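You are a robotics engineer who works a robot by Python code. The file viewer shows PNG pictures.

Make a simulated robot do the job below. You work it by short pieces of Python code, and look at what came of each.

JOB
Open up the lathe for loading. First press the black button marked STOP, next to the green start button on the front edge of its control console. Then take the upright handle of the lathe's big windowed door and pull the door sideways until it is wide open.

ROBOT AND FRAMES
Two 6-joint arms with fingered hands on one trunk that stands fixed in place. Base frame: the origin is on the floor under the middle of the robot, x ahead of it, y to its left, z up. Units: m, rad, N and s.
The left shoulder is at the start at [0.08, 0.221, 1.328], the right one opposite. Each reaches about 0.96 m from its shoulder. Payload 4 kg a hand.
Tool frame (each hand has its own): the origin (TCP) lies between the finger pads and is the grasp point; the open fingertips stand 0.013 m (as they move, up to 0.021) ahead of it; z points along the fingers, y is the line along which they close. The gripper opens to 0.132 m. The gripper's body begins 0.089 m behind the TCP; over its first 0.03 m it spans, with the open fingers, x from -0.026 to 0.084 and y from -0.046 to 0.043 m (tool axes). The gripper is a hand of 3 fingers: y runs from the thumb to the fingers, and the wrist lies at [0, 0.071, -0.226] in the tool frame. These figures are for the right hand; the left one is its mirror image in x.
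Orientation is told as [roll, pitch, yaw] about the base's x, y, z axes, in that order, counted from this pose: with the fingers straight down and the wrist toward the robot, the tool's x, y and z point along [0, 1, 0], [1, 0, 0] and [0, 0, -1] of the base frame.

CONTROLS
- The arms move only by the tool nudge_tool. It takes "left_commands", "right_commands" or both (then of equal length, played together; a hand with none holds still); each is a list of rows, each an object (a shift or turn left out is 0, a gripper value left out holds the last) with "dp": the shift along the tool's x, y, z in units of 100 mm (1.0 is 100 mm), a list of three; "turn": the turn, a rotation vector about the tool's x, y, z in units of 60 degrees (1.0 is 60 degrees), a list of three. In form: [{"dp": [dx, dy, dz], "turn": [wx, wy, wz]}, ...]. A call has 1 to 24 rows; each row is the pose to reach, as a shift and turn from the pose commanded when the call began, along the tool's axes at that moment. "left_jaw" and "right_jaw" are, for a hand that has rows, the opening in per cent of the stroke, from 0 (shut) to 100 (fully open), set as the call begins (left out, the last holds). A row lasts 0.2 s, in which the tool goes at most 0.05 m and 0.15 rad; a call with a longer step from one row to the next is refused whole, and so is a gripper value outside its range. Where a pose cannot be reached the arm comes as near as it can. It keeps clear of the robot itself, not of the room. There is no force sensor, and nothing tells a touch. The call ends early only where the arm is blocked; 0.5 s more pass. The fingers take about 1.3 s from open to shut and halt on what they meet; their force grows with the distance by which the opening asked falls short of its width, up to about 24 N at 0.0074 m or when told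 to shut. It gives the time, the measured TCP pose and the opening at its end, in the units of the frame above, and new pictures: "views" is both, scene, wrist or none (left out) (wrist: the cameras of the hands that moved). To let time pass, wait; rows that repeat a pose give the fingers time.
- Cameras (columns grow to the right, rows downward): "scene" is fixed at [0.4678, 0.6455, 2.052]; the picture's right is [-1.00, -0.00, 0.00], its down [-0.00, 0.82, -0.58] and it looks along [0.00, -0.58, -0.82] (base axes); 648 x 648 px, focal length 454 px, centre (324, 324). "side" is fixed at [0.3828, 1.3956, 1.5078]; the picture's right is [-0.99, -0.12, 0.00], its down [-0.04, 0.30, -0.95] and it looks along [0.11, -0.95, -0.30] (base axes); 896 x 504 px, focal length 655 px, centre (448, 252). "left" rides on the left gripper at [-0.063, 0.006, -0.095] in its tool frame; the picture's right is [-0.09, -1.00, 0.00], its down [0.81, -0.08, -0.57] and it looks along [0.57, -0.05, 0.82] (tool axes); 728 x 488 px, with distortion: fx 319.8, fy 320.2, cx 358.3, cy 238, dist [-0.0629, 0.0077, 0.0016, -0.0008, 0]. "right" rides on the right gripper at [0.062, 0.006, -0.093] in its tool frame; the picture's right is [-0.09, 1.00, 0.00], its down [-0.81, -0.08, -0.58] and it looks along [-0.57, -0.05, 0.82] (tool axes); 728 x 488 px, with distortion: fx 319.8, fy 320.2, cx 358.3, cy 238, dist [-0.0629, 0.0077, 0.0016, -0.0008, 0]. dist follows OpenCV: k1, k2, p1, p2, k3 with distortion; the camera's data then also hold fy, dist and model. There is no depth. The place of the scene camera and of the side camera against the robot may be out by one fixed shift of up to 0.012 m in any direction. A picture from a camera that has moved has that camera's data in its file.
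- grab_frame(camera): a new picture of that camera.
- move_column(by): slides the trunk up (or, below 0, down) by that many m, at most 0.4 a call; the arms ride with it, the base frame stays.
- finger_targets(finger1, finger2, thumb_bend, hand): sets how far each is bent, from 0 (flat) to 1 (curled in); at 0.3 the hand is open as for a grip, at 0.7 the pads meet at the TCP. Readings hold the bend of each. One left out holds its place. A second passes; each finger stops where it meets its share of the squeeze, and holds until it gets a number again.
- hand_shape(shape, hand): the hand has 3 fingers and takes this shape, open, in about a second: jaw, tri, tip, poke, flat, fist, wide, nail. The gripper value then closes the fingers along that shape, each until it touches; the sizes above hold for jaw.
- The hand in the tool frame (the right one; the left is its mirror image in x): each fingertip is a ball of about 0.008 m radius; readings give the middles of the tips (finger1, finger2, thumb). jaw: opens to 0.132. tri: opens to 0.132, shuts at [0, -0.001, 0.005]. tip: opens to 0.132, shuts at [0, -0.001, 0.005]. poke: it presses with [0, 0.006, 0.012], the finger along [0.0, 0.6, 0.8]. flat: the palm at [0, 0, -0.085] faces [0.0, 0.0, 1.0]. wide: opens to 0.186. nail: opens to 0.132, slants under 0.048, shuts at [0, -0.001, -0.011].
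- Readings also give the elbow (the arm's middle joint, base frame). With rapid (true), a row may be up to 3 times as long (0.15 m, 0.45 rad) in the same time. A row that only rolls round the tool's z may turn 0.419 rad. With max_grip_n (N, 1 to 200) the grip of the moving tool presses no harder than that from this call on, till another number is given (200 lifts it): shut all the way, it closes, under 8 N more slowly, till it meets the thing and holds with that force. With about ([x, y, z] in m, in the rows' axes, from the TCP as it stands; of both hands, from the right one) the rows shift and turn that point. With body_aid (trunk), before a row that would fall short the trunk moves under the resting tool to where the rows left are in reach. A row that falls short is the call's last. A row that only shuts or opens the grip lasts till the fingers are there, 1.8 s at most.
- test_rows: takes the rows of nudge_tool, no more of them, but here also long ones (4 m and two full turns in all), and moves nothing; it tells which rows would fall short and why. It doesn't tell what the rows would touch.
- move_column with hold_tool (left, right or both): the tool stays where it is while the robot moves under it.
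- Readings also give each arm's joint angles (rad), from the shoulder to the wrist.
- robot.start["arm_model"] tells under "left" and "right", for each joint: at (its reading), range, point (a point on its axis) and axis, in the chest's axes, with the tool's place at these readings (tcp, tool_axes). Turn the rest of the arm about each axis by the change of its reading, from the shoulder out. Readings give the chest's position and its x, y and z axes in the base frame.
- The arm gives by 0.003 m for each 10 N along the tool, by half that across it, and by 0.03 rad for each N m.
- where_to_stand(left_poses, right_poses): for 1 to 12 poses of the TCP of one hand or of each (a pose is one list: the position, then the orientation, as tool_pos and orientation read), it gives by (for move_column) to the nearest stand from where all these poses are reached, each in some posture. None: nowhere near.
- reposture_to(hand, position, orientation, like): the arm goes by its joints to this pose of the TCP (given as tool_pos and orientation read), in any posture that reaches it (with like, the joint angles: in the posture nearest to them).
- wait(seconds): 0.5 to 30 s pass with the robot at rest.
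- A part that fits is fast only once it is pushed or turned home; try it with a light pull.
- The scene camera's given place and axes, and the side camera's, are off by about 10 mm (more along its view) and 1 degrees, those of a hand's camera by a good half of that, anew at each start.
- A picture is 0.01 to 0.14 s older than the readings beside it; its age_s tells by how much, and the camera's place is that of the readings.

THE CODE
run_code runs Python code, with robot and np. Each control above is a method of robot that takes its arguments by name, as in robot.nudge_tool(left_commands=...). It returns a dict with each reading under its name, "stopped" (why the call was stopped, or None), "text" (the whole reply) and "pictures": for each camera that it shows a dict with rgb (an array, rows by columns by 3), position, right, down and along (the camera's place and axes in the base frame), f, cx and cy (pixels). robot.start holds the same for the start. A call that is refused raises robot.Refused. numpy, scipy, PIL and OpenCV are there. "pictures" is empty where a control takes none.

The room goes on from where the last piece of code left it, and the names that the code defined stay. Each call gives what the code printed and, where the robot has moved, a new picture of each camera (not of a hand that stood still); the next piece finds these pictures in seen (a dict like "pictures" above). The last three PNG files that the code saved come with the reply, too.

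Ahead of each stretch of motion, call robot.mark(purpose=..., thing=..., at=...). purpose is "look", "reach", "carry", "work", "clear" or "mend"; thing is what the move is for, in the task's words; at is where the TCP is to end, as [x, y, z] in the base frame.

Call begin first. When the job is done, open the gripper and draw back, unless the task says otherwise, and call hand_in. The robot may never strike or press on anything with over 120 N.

Request:
begin()

```text
The code runs in /workdir/runs/start0.
t: 0.0
left_tool_pos: [0.5734, 0.4003, 0.7827]
left_orientation: [0.186, -0.465, -0.044]
left_grip_width: 0.1319
left_shape: jaw
left_bend: [0.3, 0.3, 0.3]
left_fingertips: [[-0.0118, 0.0743, 0.0048], [0.0121, 0.0735, 0.005], [0.0001, -0.0752, 0.0034]]
left_joint angles: [0.3, 0.257, 0.0, 1.538, -0.23, -1.962, -0.312]
left_elbow: [0.2059, 0.259, 0.9742]
right_tool_pos: [0.2396, -0.2414, 1.3851]
right_orientation: [0.0, 0.001, 0.001]
right_grip_width: 0.1318
right_shape: jaw
right_bend: [0.3, 0.3, 0.3]
right_fingertips: [[0.0127, 0.0742, 0.0047], [-0.0124, 0.0748, 0.0042], [-0.0001, -0.0756, 0.0044]]
right_joint angles: [0.096, 1.398, 0.0, 2.302, 0.065, 1.888, -0.052]
right_elbow: [0.4521, -0.2574, 1.3013]
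trunk travel left (down, up): [-0.58, 0.26]
chest position: [0.0031, -0.0001, 1.3282]
chest axes: [[1.0, -0.0002, -0.0027], [0.0002, 1.0, -0.0002], [0.0027, 0.0002, 1.0]]
at 0 s; pictures: scene, right, left, side
```

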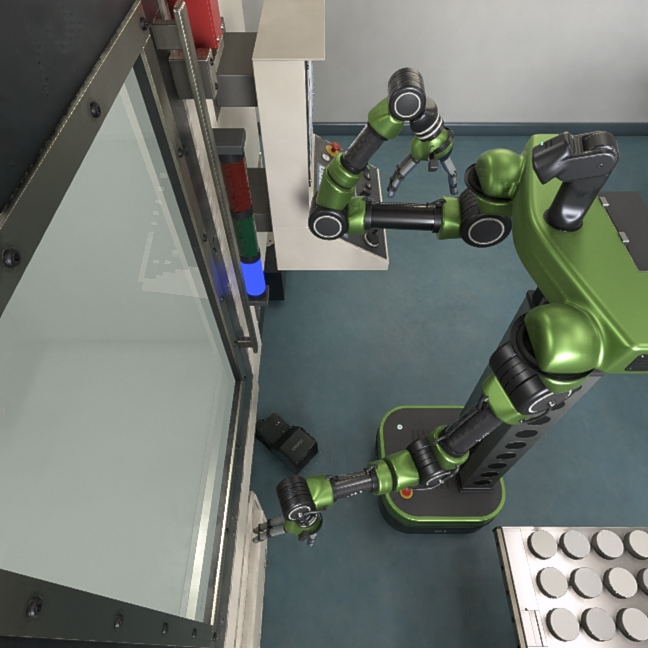

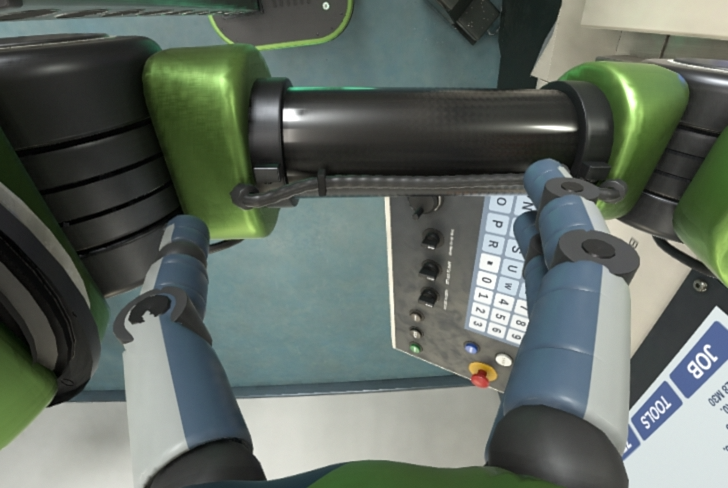

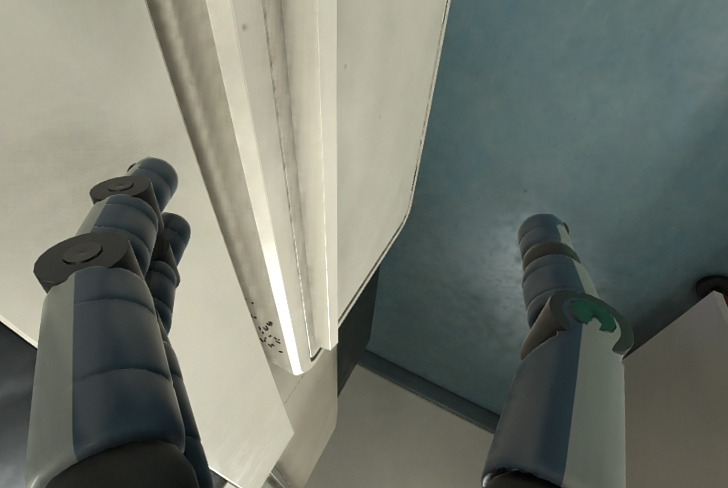

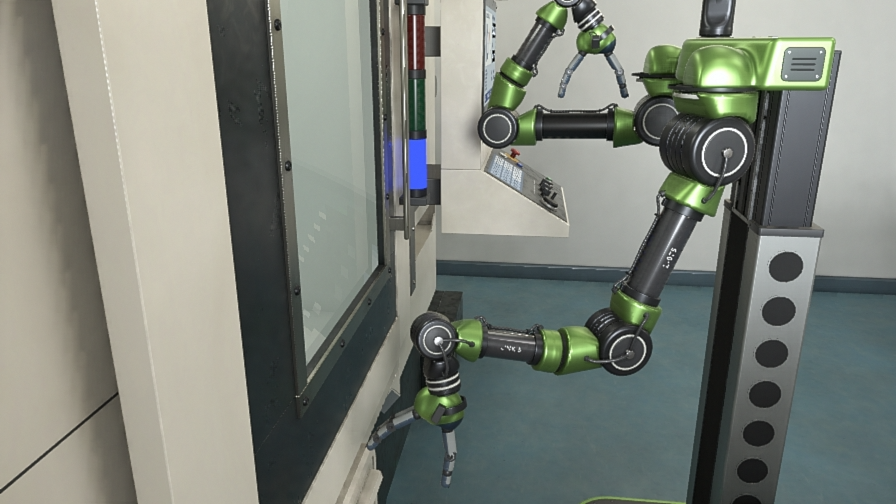

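```python
from PIL import Image
import json
print(robot.start.keys())
for k,v in robot.start['pictures'].items():
    print(k,{a:(b if a!='rgb' else b.shape) for a,b in v.items()})
print(json.dumps(robot.start['arm_model'],default=lambda x: np.array(x).tolist()))
P0=robot.start['pictures']
def crop(p,box,s,name):
    im=Image.fromarray(np.array(p['rgb']).astype(np.uint8)).crop(box)
    im=im.resize((int(im.width*s),int(im.height*s)),Image.BICUBIC); im.save(name)
crop(P0['scene'],(130,0,420,380),3,'a.png')
crop(P0['side'],(360,0,700,320),3,'b.png')
crop(P0['right'],(360,170,560,410),4,'c.png')
```

```text
dict_keys(['stopped', 'text', 't', 'left_tool_pos', 'left_orientation', 'left_grip_width', 'left_shape', 'left_bend', 'left_fingertips', 'left_joint angles', 'left_elbow', 'right_tool_pos', 'right_orientation', 'right_grip_width', 'right_shape', 'right_bend', 'right_fingertips', 'right_joint angles', 'right_elbow', 'trunk travel left (down, up)', 'chest position', 'chest axes', 'pictures', 'arm_model'])
scene {'position': array([0.4678, 0.6455, 2.052 ]), 'right': array([-1.    , -0.0049,  0.    ]), 'down': array([-0.004 ,  0.8151, -0.5793]), 'along': array([ 0.0029, -0.5793, -0.8151]), 'f': 454.5, 'cx': 324.0, 'cy': 324.0, 'age_s': 0.067, 'rgb': (648, 648, 3)}
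right {'position': array([ 0.2448, -0.1799,  1.4778]), 'right': array([ 0.9955, -0.0948, -0.0021]), 'down': array([-0.0765, -0.8151,  0.5742]), 'along': array([-0.0562, -0.5714, -0.8187]), 'f': 319.8, 'cx': 358.3, 'cy': 238.0, 'fy': 320.2, 'dist': array([-0.0629,  0.0077,  0.0016, -0.0008,  0.    ]), 'model': 'radial', 'age_s': 0.048, 'rgb': (488, 728, 3)}
left {'position': array([0.5396, 0.3211, 0.8572]), 'right': array([-0.8851, -0.0527, -0.4624]), 'down': array([-0.3584,  0.7111,  0.6049]), 'along': array([ 0.2969,  0.7011, -0.6482]), 'f': 319.8, 'cx': 358.3, 'cy': 238.0, 'fy': 320.2, 'dist': array([-0.0629,  0.0077,  0.0016, -0.0008,  0.    ]), 'model': 'radial', 'age_s': 0.05, 'rgb': (488, 728, 3)}
side {'position': array([0.3828, 1.3956, 1.5078]), 'right': array([-0.993 , -0.1179,  0.    ]), 'down': array([-0.0359,  0.3029, -0.9523]), 'along': array([ 0.1122, -0.9457, -0.305 ]), 'f': 654.7, 'cx': 448.0, 'cy': 252.0, 'age_s': 0.076, 'rgb': (504, 896, 3)}
{"left": {"at": [0.30002, 0.25691, 0.0, 1.53781, -0.23073, -1.96192, -0.31172], "range": [[-1.8675, 1.8675], [-1.15192, 2.16421], [0.0, 0.0], [0.03491, 2.56563], [-2.86234, 2.86234], [-2.00713, 2.00713], [-3.00197, 3.00197]], "point": [[0.0761, 0.2205, 0.104], [0.0763, 0.2206, 0.0004], [0.104, 0.229, -0.1083], [0.2034, 0.2596, -0.3523], [0.3135, 0.2937, -0.3647], [0.5299, 0.3607, -0.3124], [0.5143, 0.3713, -0.3798]], "axis": [[-0.0027, -0.0002, 1.0], [0.2956, -0.9553, 0.0006], [0.0, 0.0, 0.0], [0.2956, -0.9553, 0.0006], [-0.9309, -0.2881, -0.2247], [0.3369, -0.9149, -0.2223], [0.224, -0.1515, 0.9628]], "slides": [false, false, false, false, false, false, false], "tcp": [0.5695, 0.4006, -0.5421], "tool_axes": [[-0.0402, 0.9856, 0.1644], [0.8899, -0.0395, 0.4544], [0.4544, 0.1646, -0.8755]]}, "right": {"at": [0.09564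, 1.39853, 0.0, 2.30226, 0.06458, 1.88775, -0.05323], "range": [[-1.8675, 1.8675], [-1.15192, 2.16421], [0.0, 0.0], [0.03491, 2.56563], [-2.86234, 2.86234], [-2.00713, 2.00713], [-3.00197, 3.00197]], "point": [[0.0761, -0.2211, 0.1039], [0.0763, -0.2211, 0.0003], [0.1867, -0.2317, -0.0187], [0.4506, -0.257, -0.0256], [0.4246, -0.2546, 0.0872], [0.3012, -0.2428, 0.2841], [0.2565, -0.2428, 0.2302]], "axis": [[0.0027, 0.0002, -1.0], [-0.0955, -0.9954, -0.0005], [0.0, 0.0, 0.0], [-0.0955, -0.9954, -0.0005], [-0.5303, 0.0505, 0.8463], [-0.0409, -0.9986, 0.0339], [-0.6393, 0.0001, -0.7689]], "slides": [false, false, false, false, false, false, false], "tcp": [0.2316, -0.2428, 0.0581], "tool_axes": [[0.0, 1.0, 0.0001], [1.0, 0.0, 0.0045], [0.0045, 0.0001, -1.0]]}}
at 0 s; pictures: a.png, b.png, c.png
```

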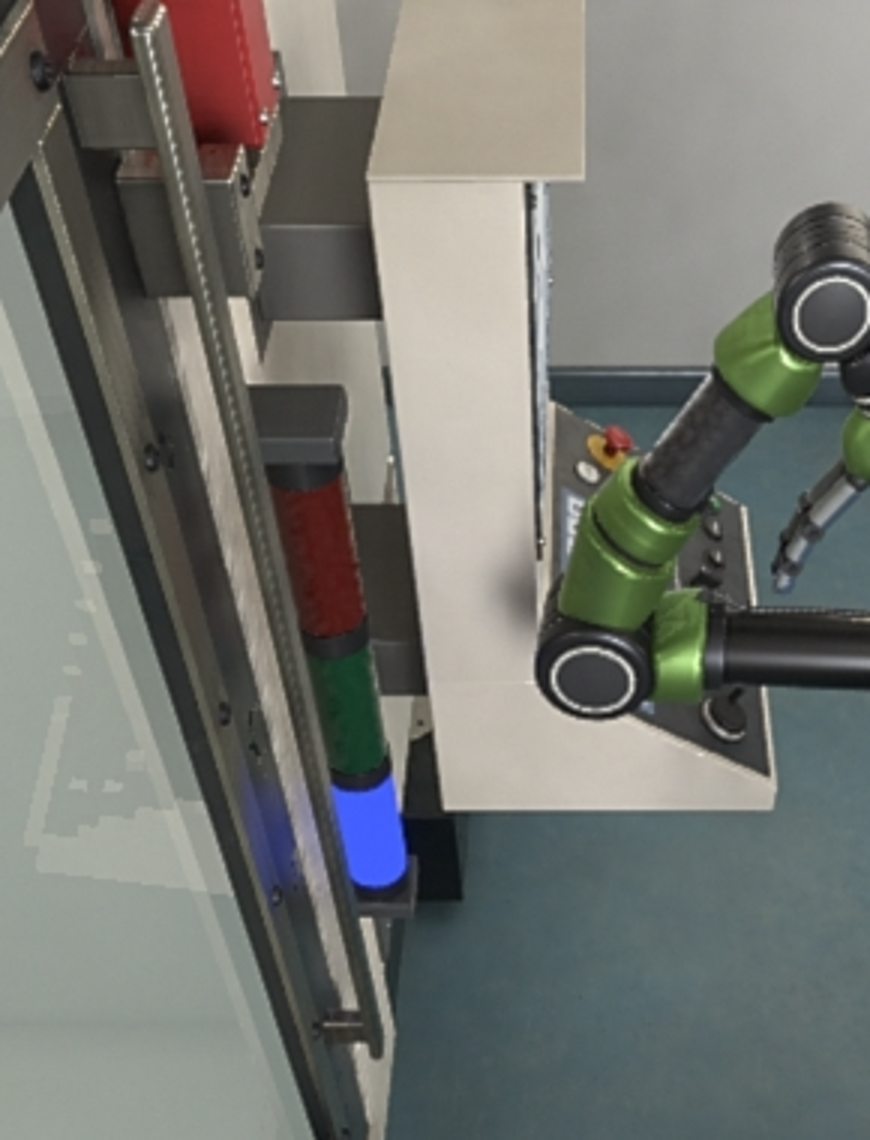

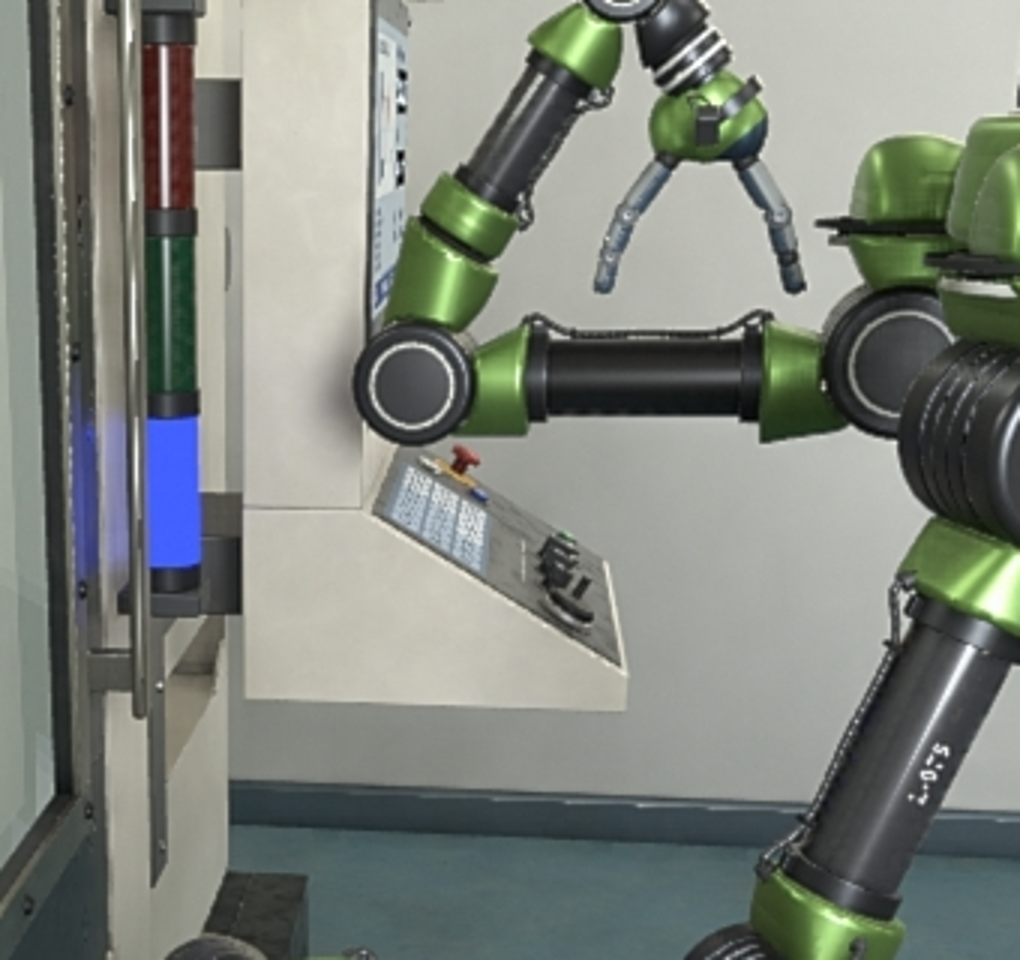

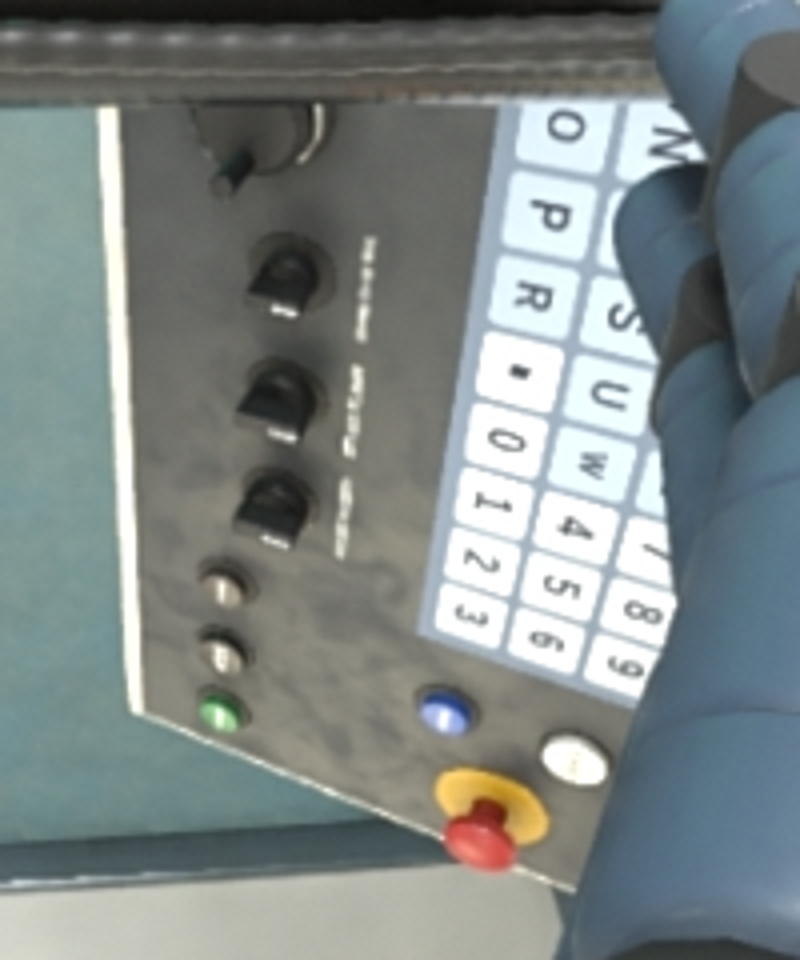

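```python
import cv2
from scipy.spatial.transform import Rotation as Rot
np.set_printoptions(precision=4,suppress=True)
def ray(p,u,v):
    if 'dist' in p and p['dist'] is not None:
        K=np.array([[p['f'],0,p['cx']],[0,p.get('fy',p['f']),p['cy']],[0,0,1]])
        x,y=cv2.undistortPointsIter(np.array([[[u,v]]],float),K,np.array(p['dist'],float),None,None,(cv2.TERM_CRITERIA_COUNT,50,0)).ravel()
    else:
        x,y=(u-p['cx'])/p['f'],(v-p['cy'])/p['f']
    d=np.array(p['right'])*x+np.array(p['down'])*y+np.array(p['along'])
    return np.array(p['position'],float),d/np.linalg.norm(d)
def proj(p,X):
    X=np.array(X,float)-p['position']
    c=np.array([X@p['right'],X@p['down'],X@p['along']])
    x,y=c[0]/c[2],c[1]/c[2]
    if 'dist' in p:
        k1,k2,p1,p2,k3=p['dist']; r=x*x+y*y; s=1+k1*r+k2*r*r+k3*r**3
        x,y=x*s+2*p1*x*y+p2*(r+2*x*x), y*s+p1*(r+2*y*y)+2*p2*x*y
    return np.array([p['cx']+p['f']*x,p['cy']+p.get('fy',p['f'])*y])
def tri(*obs):
    A=np.zeros((3,3));b=np.zeros(3)
    rs=[ray(*o) for o in obs]
    for o,d in rs:
        M=np.eye(3)-np.outer(d,d);A+=M;b+=M@o
    X=np.linalg.solve(A,b)
    return X,[round(float(np.linalg.norm(np.cross(X-o,d))),4) for o,d in rs]
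S,D,Rr=P0['scene'],P0['side'],P0['right']
sc=lambda x,y:(S,130+x/3-.33,y/3-.33)
sd=lambda x,y:(D,360+x/3-.33,y/3-.33)
rr=lambda x,y:(Rr,360+x/4-.4,170+y/4-.4)
print('estop',tri(sc(617,437),sd(465,455),rr(480,845)))
print('green',tri(sc(715,503),sd(567,538),rr(218,714)))
print('corner far',tri(sc(747,508),sd(608,563),rr(135,713)))
print('corner near top',tri(sc(776,785),sd(627,674)))
print('corner near bot',tri(sc(773,808),sd(626,710)))
print('corner near back bot',tri(sc(443,809),sd(246,698)))
print('corner near slope top',tri(sc(537,683),sd(362,510)))
print('handle bottom',tri(sc(376,1055),sd(139,714)))
print('handle bracket low',tri(sc(362,1025),sd(130,668)))
print('blue bottom',tri(sc(380,885),sd(175,568)))
for n in ['scene','side']:
    for h in ['left','right']:
        print(n,h,proj(P0[n],robot.start[h+'_tool_pos']),proj(P0[n],robot.start[h+'_elbow']))
crop(P0['scene'],(290,120,410,280),7,'a.png')
crop(P0['side'],(470,130,590,250),8,'b.png')
crop(P0['right'],(390,290,450,370),12,'c.png')
```

```text
estop (array([ 0.4218, -0.7282,  1.1646]), [0.0168, 0.0087, 0.0114])
green (array([ 0.3097, -0.7266,  1.0815]), [0.014, 0.0056, 0.0085])
corner far (array([ 0.2663, -0.7648,  1.0481]), [0.0147, 0.0088, 0.008])
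corner near top (array([ 0.271 , -0.3006,  1.0484]), [0.0082, 0.0082])
corner near bot (array([ 0.2702, -0.2994,  1.0157]), [0.0083, 0.0083])
corner near back bot (array([ 0.6077, -0.2938,  1.0181]), [0.0072, 0.0072])
corner near slope top (array([ 0.5063, -0.2909,  1.1918]), [0.0081, 0.0081])
handle bottom (array([0.6368, 0.0549, 1.1047]), [0.0032, 0.0032])
handle bracket low (array([0.6445, 0.0466, 1.1366]), [0.0035, 0.0035])
blue bottom (array([ 0.6304, -0.0557,  1.1886]), [0.0062, 0.0062])
scene left [283.6849 530.6064] [432.8311 452.0512]
scene right [424.02   179.6279] [332.0593 203.4526]
side left [408.2246 463.3728] [614.482  343.5141]
side right [587.8279  96.0454] [498.5144 129.181 ]
at 0 s; pictures: a.png, b.png, c.png
```

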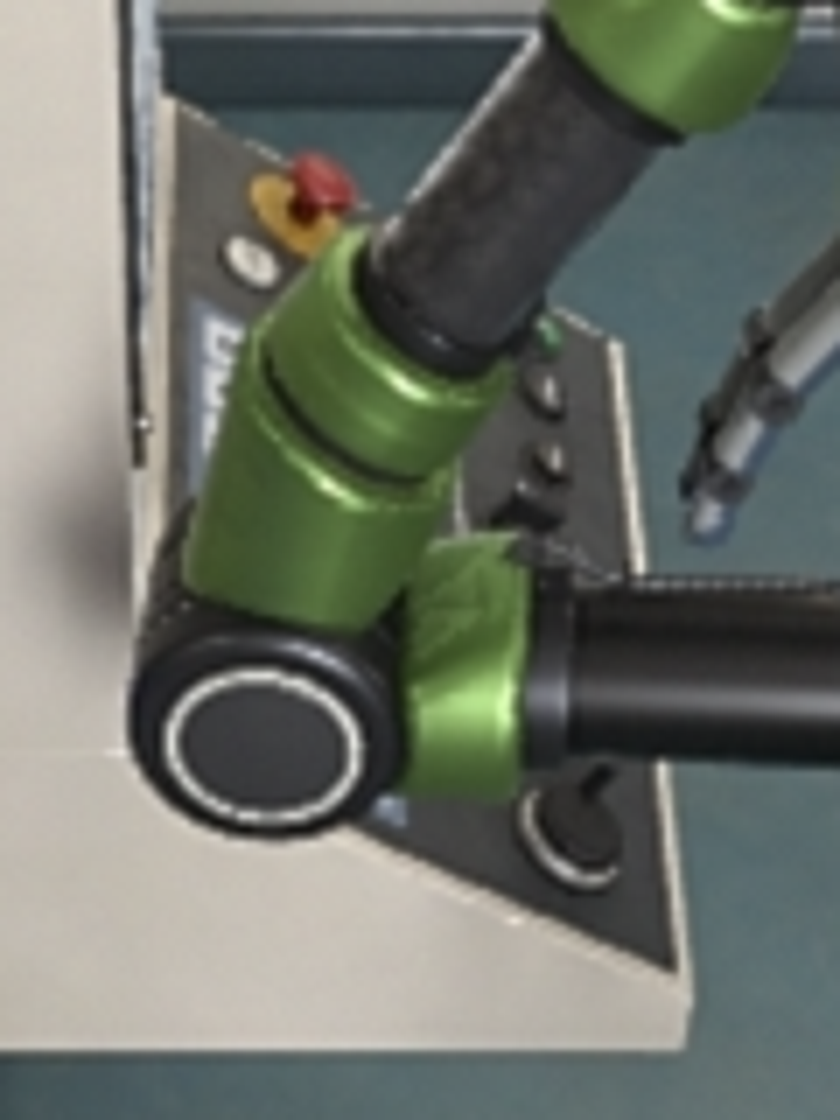

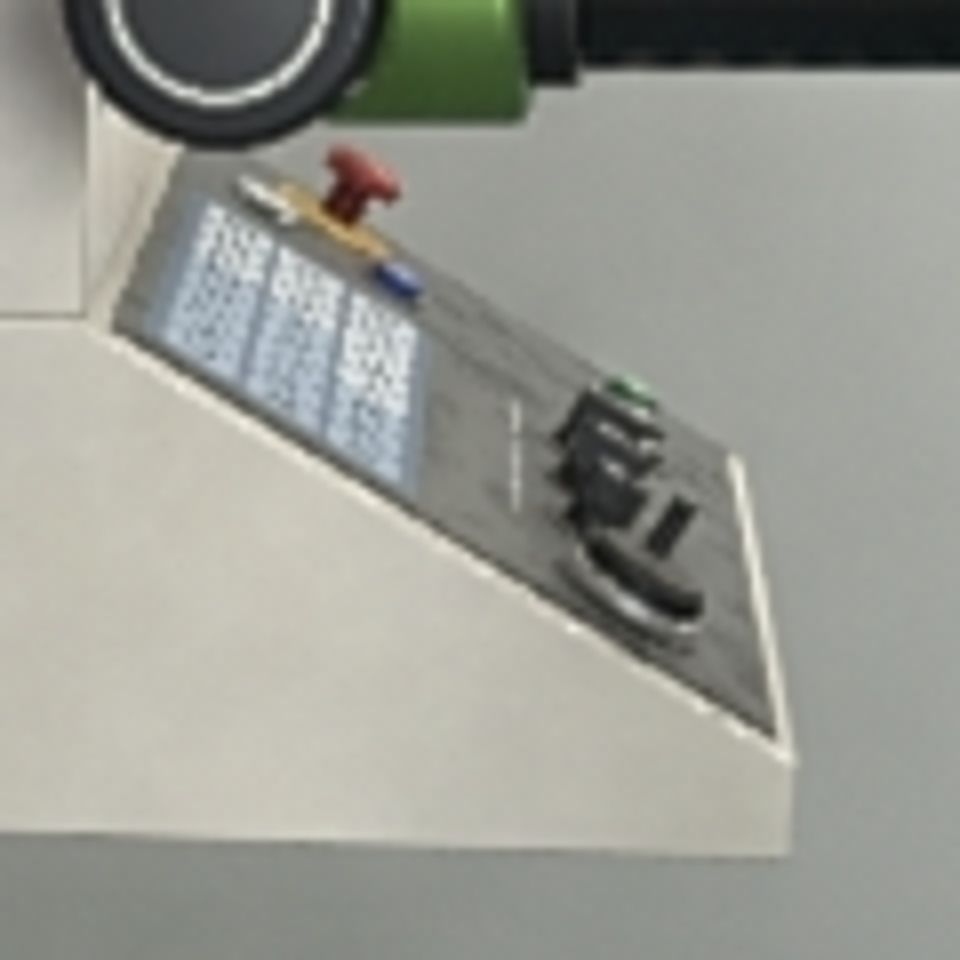

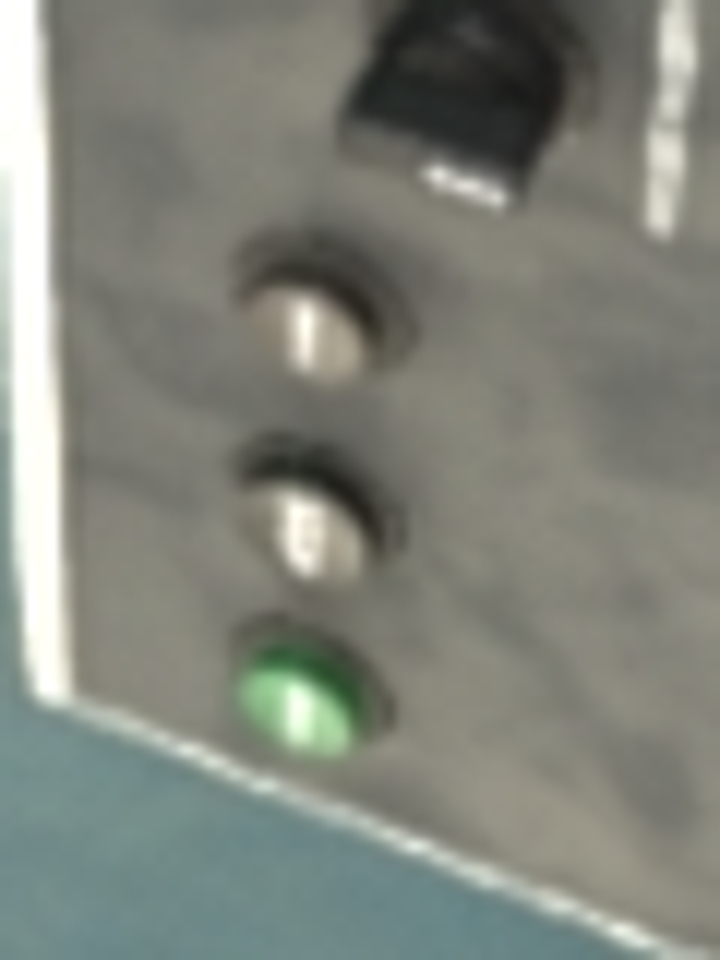

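```python
from scipy.optimize import least_squares
AM=robot.start['arm_model']
CH0=np.array(robot.start['chest position']); CA0=np.array(robot.start['chest axes'])
R0=np.array([[0,1,0],[1,0,0],[0,0,-1]],float).T
def o2R(o): return Rot.from_euler('xyz',o).as_matrix()@R0
def R2o(R): return Rot.from_matrix(R@R0.T).as_euler('xyz')
def fk(h,q,ch=None):
    m=AM[h]; ch=CH0 if ch is None else np.array(ch)
    R=np.eye(3);t=np.zeros(3);pts=[];axs=[]
    for i in range(7):
        p=np.array(m['point'][i]);a=np.array(m['axis'][i])
        pts.append(R@p+t);axs.append(R@a)
        if np.linalg.norm(a)>0:
            Ri=Rot.from_rotvec(a/np.linalg.norm(a)*(q[i]-m['at'][i])).as_matrix()
            t=t+R@(p-Ri@p);R=R@Ri
    tcp=R@np.array(m['tcp'])+t; Rt=R@np.array(m['tool_axes']).T
    C=CA0.T
    return C@tcp+ch,C@Rt,np.array([C@p+ch for p in pts]),np.array([C@a for a in axs])
IDX=[0,1,3,4,5,6]
def ik(h,p,R,q0,ch=None):
    rg=np.array(AM[h]['range'])[IDX]
    def f(x):
        q=np.zeros(7);q[IDX]=x
        a,b,_,_=fk(h,q,ch)
        return np.r_[a-p,0.3*Rot.from_matrix(b@R.T).as_rotvec()]
    x0=np.clip(np.array(q0)[IDX],rg[:,0]+1e-4,rg[:,1]-1e-4)
    s=least_squares(f,x0,bounds=(rg[:,0],rg[:,1]))
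    q=np.zeros(7);q[IDX]=s.x
    return q,np.linalg.norm(s.fun)
for h in ['left','right']:
    a,b,pts,ax=fk(h,robot.start[h+'_joint angles'])
    print(h,a,R2o(b),robot.start[h+'_tool_pos'],robot.start[h+'_orientation']);print(pts)
    print('tool frame pts',(pts[4:]-a)@b, ax[6]@b)
crop(P0['scene'],(0,300,330,648),3,'a.png')
crop(P0['side'],(180,180,500,504),3,'b.png')
crop(P0['scene'],(80,0,280,200),5,'c.png')
```

```text
left [0.5713 0.4001 0.7846] [ 0.1845 -0.4694 -0.0445] [0.5734, 0.4003, 0.7827] [0.186, -0.465, -0.044]
[[0.0795 0.2204 1.432 ]
 [0.0794 0.2205 1.3283]
 [0.1069 0.2289 1.2196]
 [0.2056 0.2594 0.9753]
 [0.3157 0.2935 0.9626]
 [0.5323 0.3604 1.0144]
 [0.5165 0.371  0.947 ]]
tool frame pts [[-0.066  -0.143  -0.2892]
 [ 0.      0.0707 -0.2257]
 [ 0.      0.0258 -0.172 ]] [-0.      0.6428 -0.7661]
right [ 0.2349 -0.2432  1.3857] [-0.001  -0.0012 -0.0011] [0.2396, -0.2414, 1.3851] [0.0, 0.001, 0.001]
[[ 0.0794 -0.2212  1.4319]
 [ 0.0794 -0.2212  1.3283]
 [ 0.1897 -0.2319  1.309 ]
 [ 0.4536 -0.2573  1.3012]
 [ 0.4279 -0.2549  1.4141]
 [ 0.3052 -0.243   1.6115]
 [ 0.2604 -0.243   1.5577]]
tool frame pts [[-0.0115  0.1931 -0.0282]
 [ 0.      0.0706 -0.2257]
 [ 0.      0.0257 -0.172 ]] [ 0.     -0.6428  0.766 ]
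at 0 s; pictures: a.png, b.png, c.png
```

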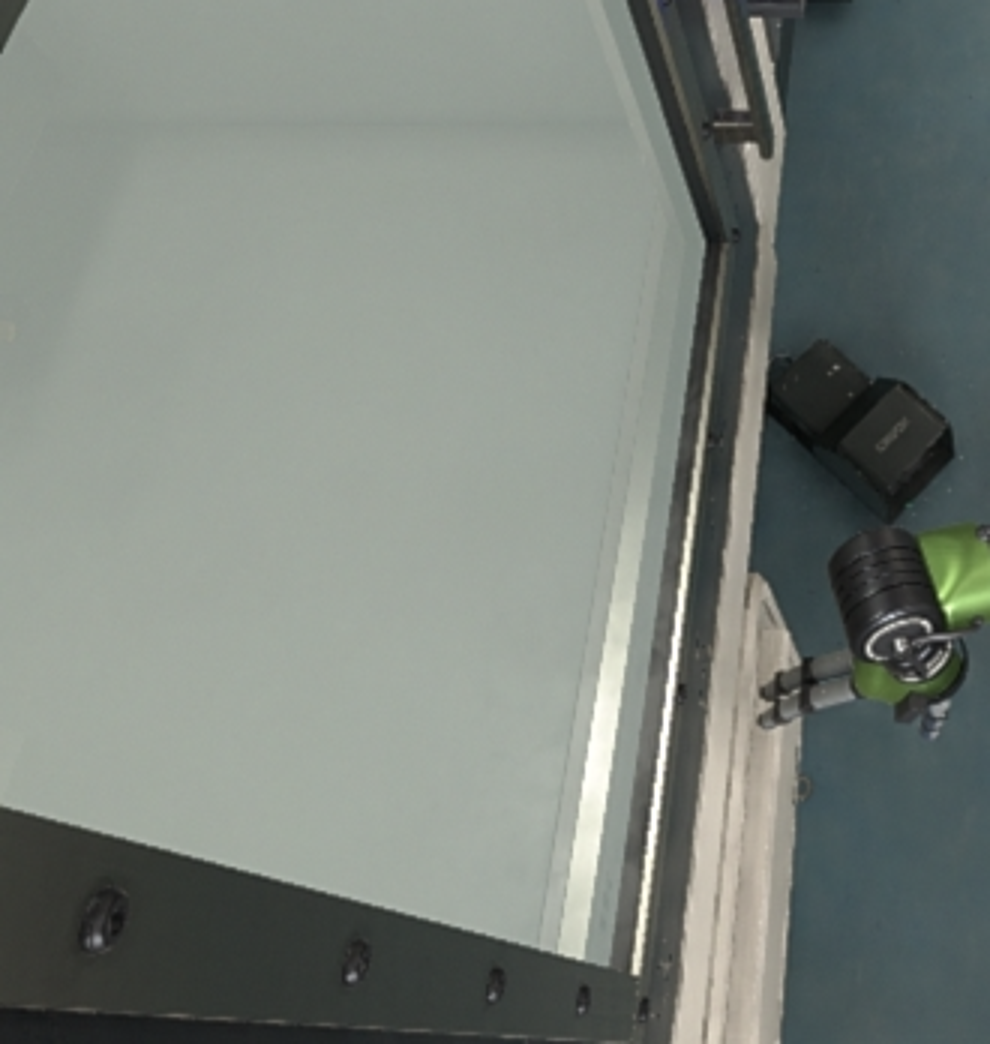

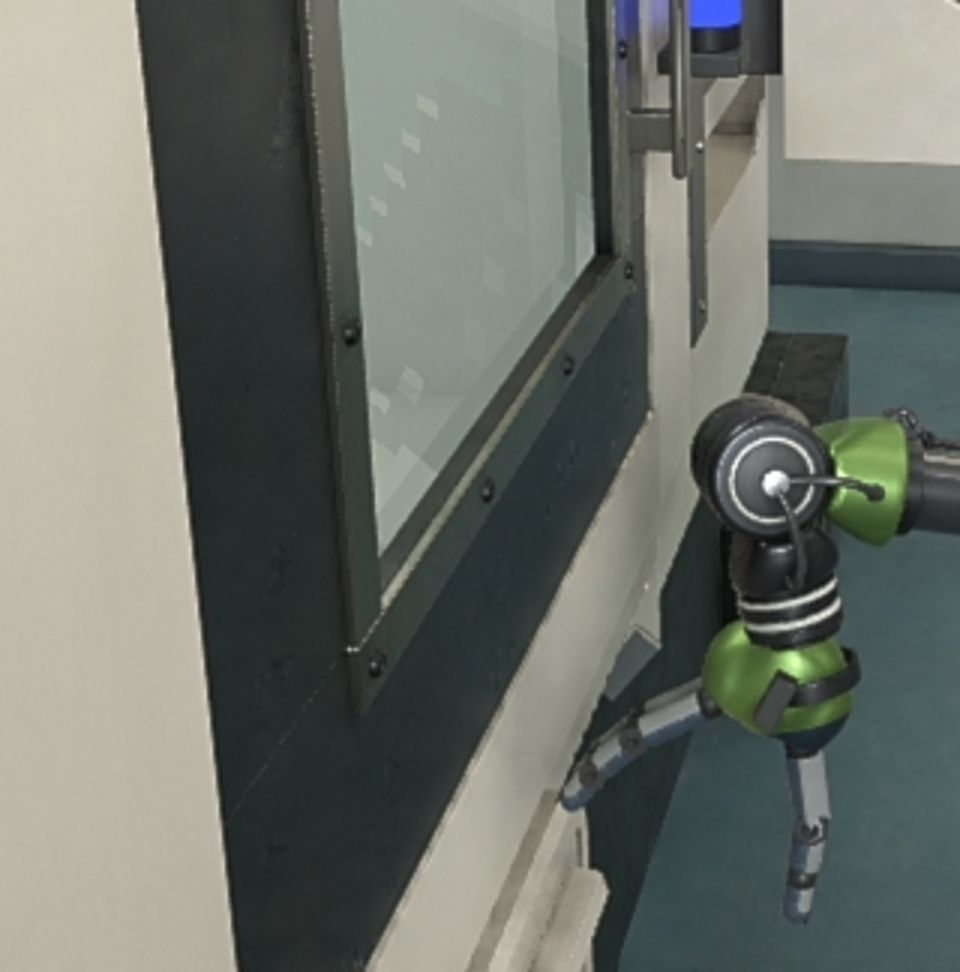

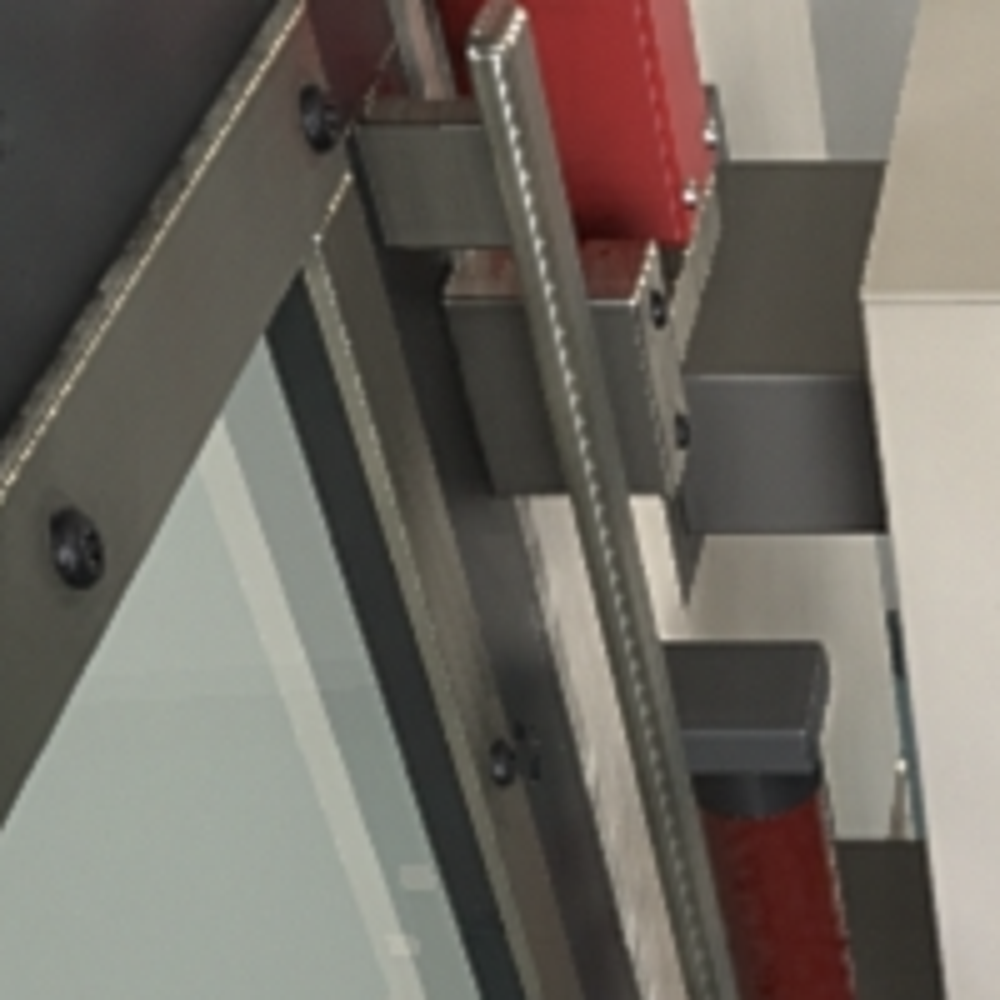

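```python
sa=lambda x,y:(S,x/3-.33,300+y/3-.33)
sb=lambda x,y:(D,180+x/3-.33,180+y/3-.33)
s5=lambda x,y:(S,80+x/5-.4,y/5-.4)
print('screw R bottom',tri(sa(736,234),sb(628,271)))
print('screw 2',tri(sa(714,440),sb(568,366)))
print('screw 3',tri(sa(681,692),sb(488,491)))
print('screw L bottom',tri(sa(644,1010),sb(376,665)))
print('screw L 2',tri(sa(583,999),sb(351,334)))
print('screw L 3',tri(sa(495,985),(D,288,166)))
print('screw L 4',tri(sa(356,962),(D,278,25)))
print('door bottom right',tri(sa(757,228),sb(649,410)))
def onplane(o,ax,val):
    p,d=ray(*o); return p+d*(val-p[ax])/d[ax]
print('bracket root',tri(sa(718,125),sb(632,130)))
for nm,o in [('top near L',s5(470,48)),('top near R',s5(500,52)),('top far L',s5(497,0)),('top far R',s5(527,8)),('bracket root',s5(355,125)),('bracket front',s5(483,125)),('bracket rootfar',s5(368,98))]:
    print(nm,onplane(o,1,0.06), onplane(o,0,0.637))
print('door left edge by frame',onplane((D,207,0),0,0.695),onplane((D,258,500),0,0.695))
crop(P0['side'],(360,0,460,260),5,'a.png')
crop(P0['side'],(0,0,300,504),2,'b.png')
crop(P0['scene'],(220,290,280,400),10,'c.png')
```

```text
screw R bottom (array([0.6668, 0.0945, 1.0429]), [0.0022, 0.0022])
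screw 2 (array([0.6669, 0.2717, 1.0411]), [0.0005, 0.0005])
screw 3 (array([0.6694, 0.4499, 1.0396]), [0.0006, 0.0006])
screw L bottom (array([0.6704, 0.6307, 1.0383]), [0.0009, 0.0009])
screw L 2 (array([0.6708, 0.6286, 1.1996]), [0.0012, 0.0012])
screw L 3 (array([0.6701, 0.6273, 1.363 ]), [0.0014, 0.0014])
screw L 4 (array([0.6694, 0.626 , 1.5262]), [0.002, 0.002])
door bottom right (array([0.6741, 0.0086, 0.8981]), [0.0044, 0.0044])
bracket root (array([0.6726, 0.0449, 1.1338]), [0.0033, 0.0033])
top near L [0.6403 0.06   1.8399] [0.637  0.0713 1.844 ]
top near R [0.6338 0.06   1.8391] [0.637  0.0486 1.8349]
top far L [0.6318 0.06   1.8492] [0.637  0.0414 1.8428]
top far R [0.6255 0.06   1.8477] [0.637  0.0173 1.8328]
bracket root [0.6712 0.06   1.8242] [0.637  0.1584 1.8625]
bracket front [0.6415 0.06   1.8243] [0.637  0.0752 1.8302]
bracket rootfar [0.6664 0.06   1.8298] [0.637  0.1468 1.8627]
door left edge by frame [0.695  0.7485 1.5469] [0.695  0.7525 0.9704]
at 0 s; pictures: a.png, b.png, c.png
```

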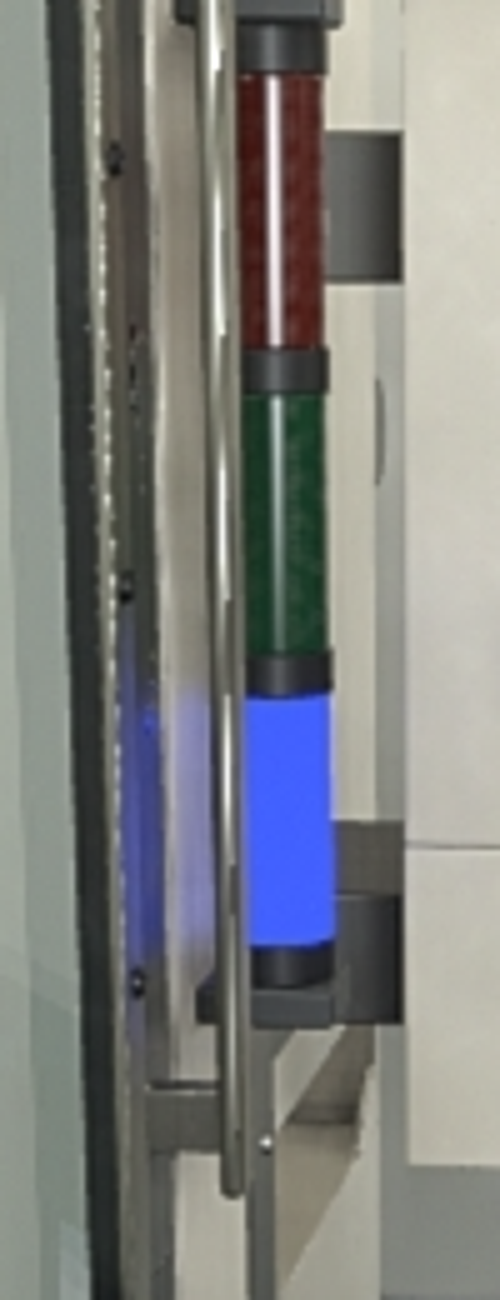

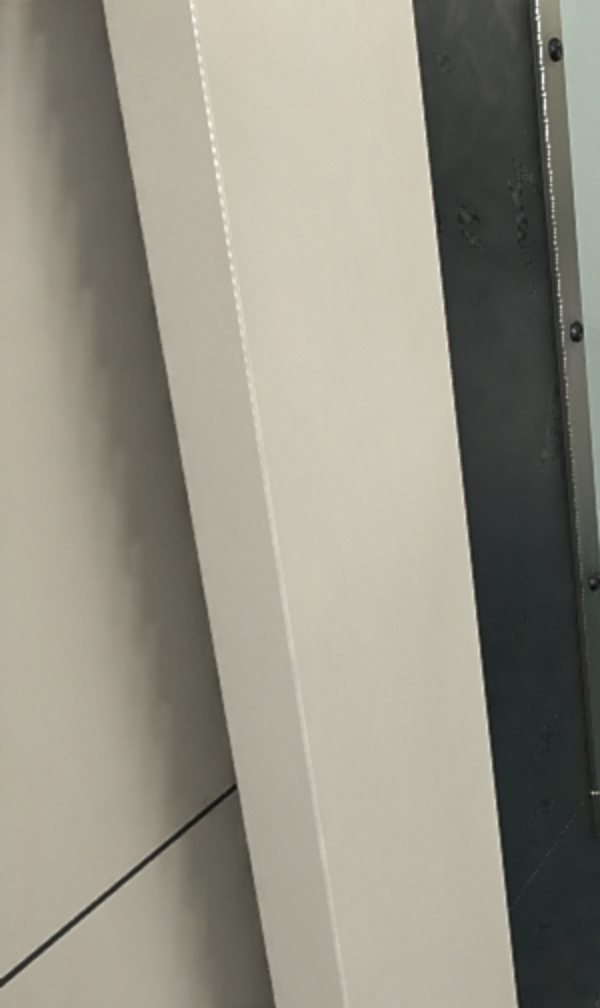

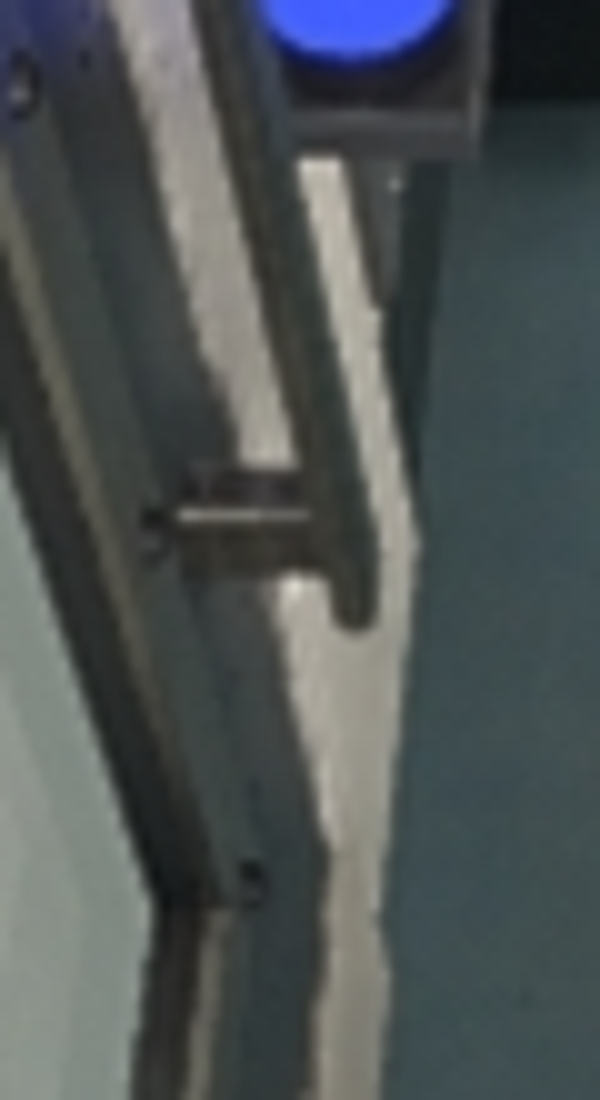

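```python
al=np.radians(31.3); nP=np.array([-np.sin(al),0,np.cos(al)]); uP=np.array([np.cos(al),0,np.sin(al)])
poly=np.array([[0.27,1.015],[0.27,1.048],[0.50,1.19],[0.50,1.76],[0.61,1.76],[0.61,1.015]])
def dcons(X):
    p=np.array([X[0],X[2]])
    d=-cv2.pointPolygonTest((poly*1000).astype(np.float32),(float(p[0]*1000),float(p[1]*1000)),True)/1000
    dy=max(X[1]+0.295,-0.765-X[1])
    if d<0 and dy<0: return max(d,dy)
    return float(np.hypot(max(d,0),max(dy,0)))
def armclear(h,q,dfun,ch=None):
    a,b,pts,ax=fk(h,q,ch)
    sh,el,wr=pts[1],pts[3],pts[5]
    c={}
    c['upper']=min(dfun(sh+(el-sh)*t) for t in np.linspace(0.2,1,8))-0.05
    c['elbow']=min(dfun(el+ax[3]*t) for t in (-0.035,0,0.035))-0.055
    c['fore']=min(dfun(pts[4]+(wr-pts[4])*t) for t in np.linspace(-0.2,1,8))-0.045
    c['wrist']=dfun(wr)-0.06
    c['hand']=dfun(a+b@np.array([0,0,-0.115]))-0.05
    return {k:round(v,3) for k,v in c.items()}
qR=np.array(robot.start['right_joint angles'])
print(armclear('right',qR,dcons))
B=np.array([0.31,-0.68,1.08])
for yaw in [0,-30,-60,-90,30,60,90,120,150,180]:
  for tilt in [0,15,31]:
    # turn about panel normal; tilt: tool z away from the normal (31 = finger along the normal)
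    Rb=o2R([0,-al+np.radians(tilt),0])
    R=Rot.from_rotvec(nP*np.radians(yaw)).as_matrix()@Rb
    p=B-R@np.array([0,0.006,0.012])
    q=qR.copy();p0=np.array(robot.start['right_tool_pos']);Rs=o2R(robot.start['right_orientation'])
    rv=Rot.from_matrix(R@Rs.T).as_rotvec()
    for t in np.linspace(0,1,8)[1:]:
        q,e=ik('right',p0+(p-p0)*t,Rot.from_rotvec(rv*t).as_matrix()@Rs,q)
    print(yaw,tilt,q.round(2),round(e,3),fk('right',q)[2][3].round(2),armclear('right',q,dcons))
```

```text
{'upper': 0.01, 'elbow': -0.005, 'fore': 0.016, 'wrist': 0.142, 'hand': 0.22}
0 0 [1.2  0.42 0.   1.92 2.86 2.01 1.73] 0.153 [ 0.15 -0.4   1.  ] {'upper': 0.073, 'elbow': 0.036, 'fore': 0.036, 'wrist': 0.094, 'hand': -0.001}
0 15 [1.14 0.5  0.   1.81 2.62 2.01 1.58] 0.166 [ 0.17 -0.42  1.02] {'upper': 0.052, 'elbow': 0.015, 'fore': 0.016, 'wrist': 0.082, 'hand': 0.004}
0 31 [1.01 0.6  0.   1.7  2.13 2.01 1.33] 0.163 [ 0.21 -0.43  1.04] {'upper': 0.011, 'elbow': -0.023, 'fore': -0.021, 'wrist': 0.056, 'hand': 0.023}
-30 0 [ 1.38  1.13  0.    2.57 -0.15  2.01 -0.79] 0.417 [ 0.15 -0.57  1.2 ] {'upper': 0.146, 'elbow': 0.122, 'fore': 0.212, 'wrist': 0.321, 'hand': 0.314}
-30 15 [ 0.82  0.98  0.    2.57  0.48  2.01 -0.02] 0.402 [ 0.31 -0.46  1.15] {'upper': 0.019, 'elbow': 0.0, 'fore': 0.082, 'wrist': 0.202, 'hand': 0.289}
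-30 31 [1.15 1.43 0.   0.03 2.77 2.01 2.11] 0.164 [ 0.23 -0.56  1.31] {'upper': 0.194, 'elbow': 0.173, 'fore': 0.092, 'wrist': 0.092, 'hand': 0.026}
-60 0 [ 1.27  0.28  0.    1.9  -2.44  2.01 -3.  ] 0.231 [ 0.12 -0.36  0.98] {'upper': 0.104, 'elbow': 0.066, 'fore': 0.048, 'wrist': 0.053, 'hand': -0.068}
-60 15 [ 1.24  0.41  0.    1.64 -2.42  2.01 -3.  ] 0.294 [ 0.14 -0.4   1.  ] {'upper': 0.081, 'elbow': 0.043, 'fore': 0.016, 'wrist': 0.017, 'hand': -0.055}
-60 31 [ 1.31  0.67  0.    1.9  -0.74  2.01 -1.04] 0.353 [ 0.15 -0.48  1.06] {'upper': 0.073, 'elbow': 0.034, 'fore': 0.069, 'wrist': 0.214, 'hand': 0.181}
-90 0 [ 1.32  0.4   0.    1.89 -1.88  2.01 -2.06] 0.183 [ 0.12 -0.4   1.  ] {'upper': 0.096, 'elbow': 0.058, 'fore': 0.067, 'wrist': 0.102, 'hand': -0.004}
-90 15 [ 1.33  0.5   0.    1.77 -1.53  2.01 -1.74] 0.213 [ 0.13 -0.43  1.02] {'upper': 0.09, 'elbow': 0.051, 'fore': 0.069, 'wrist': 0.117, 'hand': 0.033}
-90 31 [ 1.35  0.59  0.    1.68 -1.15  2.01 -1.38] 0.229 [ 0.13 -0.45  1.04] {'upper': 0.089, 'elbow': 0.05, 'fore': 0.075, 'wrist': 0.132, 'hand': 0.081}
30 0 [1.19 0.48 0.   2.01 2.86 2.01 1.32] 0.076 [ 0.16 -0.41  1.01] {'upper': 0.065, 'elbow': 0.027, 'fore': 0.039, 'wrist': 0.134, 'hand': 0.041}
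30 15 [1.09 0.49 0.   2.02 2.56 2.01 1.23] 0.067 [ 0.18 -0.41  1.02] {'upper': 0.043, 'elbow': 0.007, 'fore': 0.013, 'wrist': 0.121, 'hand': 0.048}
30 31 [0.93 0.53 0.   1.99 2.15 2.01 1.13] 0.045 [ 0.21 -0.4   1.02] {'upper': 0.009, 'elbow': -0.024, 'fore': -0.026, 'wrist': 0.091, 'hand': 0.052}
60 0 [1.15 0.52 0.   2.11 2.86 2.01 0.95] 0.042 [ 0.17 -0.42  1.02] {'upper': 0.05, 'elbow': 0.013, 'fore': 0.029, 'wrist': 0.165, 'hand': 0.074}
60 15 [1.11 0.46 0.   2.2  2.75 1.92 0.94] 0.0 [ 0.17 -0.4   1.01] {'upper': 0.053, 'elbow': 0.016, 'fore': 0.03, 'wrist': 0.159, 'hand': 0.08}
60 31 [0.95 0.38 0.   2.25 2.39 1.77 0.96] 0.0 [ 0.18 -0.36  0.99] {'upper': 0.043, 'elbow': 0.01, 'fore': -0.001, 'wrist': 0.116, 'hand': 0.068}
90 0 [1.05 0.46 0.   2.21 2.86 1.81 0.64] 0.096 [ 0.18 -0.39  1.01] {'upper': 0.042, 'elbow': 0.006, 'fore': 0.015, 'wrist': 0.148, 'hand': 0.066}
90 15 [1.07 0.31 0.   2.32 2.86 1.58 0.7 ] 0.049 [ 0.15 -0.35  0.98] {'upper': 0.073, 'elbow': 0.039, 'fore': 0.034, 'wrist': 0.135, 'hand': 0.067}
90 31 [1.1  0.15 0.   2.4  2.85 1.28 0.74] 0.0 [ 0.12 -0.3   0.96] {'upper': 0.104, 'elbow': 0.074, 'fore': 0.054, 'wrist': 0.117, 'hand': 0.068}
120 0 [0.93 0.36 0.   2.3  2.86 1.61 0.35] 0.161 [ 0.18 -0.35  0.99] {'upper': 0.043, 'elbow': 0.012, 'fore': -0.001, 'wrist': 0.12, 'hand': 0.045}
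120 15 [0.95 0.13 0.   2.4  2.86 1.22 0.5 ] 0.131 [ 0.13 -0.29  0.96] {'upper': 0.097, 'elbow': 0.071, 'fore': 0.029, 'wrist': 0.091, 'hand': 0.036}
120 31 [ 1.02 -0.07  0.    2.41  2.86  0.76  0.63] 0.09 [ 0.08 -0.23  0.95] {'upper': 0.148, 'elbow': 0.132, 'fore': 0.047, 'wrist': 0.057, 'hand': 0.029}
150 0 [0.78 0.25 0.   2.38 2.86 1.46 0.04] 0.232 [ 0.17 -0.31  0.97] {'upper': 0.056, 'elbow': 0.029, 'fore': -0.006, 'wrist': 0.093, 'hand': 0.021}
150 15 [ 0.83 -0.07  0.    2.43  2.86  0.83  0.31] 0.218 [ 0.09 -0.23  0.95] {'upper': 0.147, 'elbow': 0.137, 'fore': 0.024, 'wrist': 0.043, 'hand': 0.0}
150 31 [ 0.96 -0.24  0.    2.32  2.86  0.21  0.55] 0.187 [ 0.05 -0.18  0.96] {'upper': 0.187, 'elbow': 0.189, 'fore': 0.01, 'wrist': -0.005, 'hand': -0.015}
180 0 [ 0.63  0.17  0.    2.45  2.86  1.45 -0.34] 0.301 [ 0.16 -0.28  0.97] {'upper': 0.071, 'elbow': 0.056, 'fore': -0.012, 'wrist': 0.077, 'hand': 0.001}
180 15 [ 0.68 -0.25  0.    2.46  2.86  0.57  0.06] 0.309 [ 0.03 -0.18  0.96] {'upper': 0.193, 'elbow': 0.205, 'fore': 0.019, 'wrist': 0.012, 'hand': -0.028}
180 31 [ 1.59  0.31  0.    1.83  1.76 -1.47  2.13] 0.0 [ 0.08 -0.37  0.98] {'upper': 0.143, 'elbow': 0.107, 'fore': 0.151, 'wrist': 0.158, 'hand': 0.069}
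at 0 s; pictures: none, as the robot has not moved
```

```python
robot.mark(purpose="reach",thing="black STOP button",at=[0.30,-0.68,1.095])
r=robot.hand_shape(shape="poke",hand="right")
print(r['text'])
g=robot.grab_frame(camera="side")
crop(g['pictures']['side'],(520,0,660,130),7,'a.png')
```

```text
t: 1.6
left_tool_pos: [0.5732, 0.4006, 0.7828]
left_orientation: [0.186, -0.465, -0.044]
left_grip_width: 0.1319
left_shape: jaw
left_bend: [0.3, 0.3, 0.3]
left_fingertips: [[-0.0118, 0.0743, 0.0048], [0.0121, 0.0735, 0.005], [0.0001, -0.0752, 0.0034]]
left_joint angles: [0.3, 0.258, 0.0, 1.538, -0.23, -1.963, -0.312]
left_elbow: [0.2059, 0.259, 0.9742]
right_tool_pos: [0.2401, -0.241, 1.3848]
right_orientation: [0.0, 0.001, 0.001]
right_grip_width: 0.0
right_shape: poke
right_bend: [0.74, 0.74, 0.71]
right_fingertips: [[0.0112, 0.0137, -0.0199], [-0.0111, 0.0136, -0.02], [0.0003, 0.0258, -0.012]]
right_joint angles: [0.094, 1.396, 0.0, 2.302, 0.063, 1.888, -0.052]
right_elbow: [0.4547, -0.2548, 1.2996]
trunk travel left (down, up): [-0.58, 0.26]
chest position: [0.003, -0.0001, 1.3282]
chest axes: [[1.0, 0.0, -0.0027], [0.0, 1.0, -0.0002], [0.0027, 0.0002, 1.0]]
at 2 s; pictures: scene, right, side, a.png
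```

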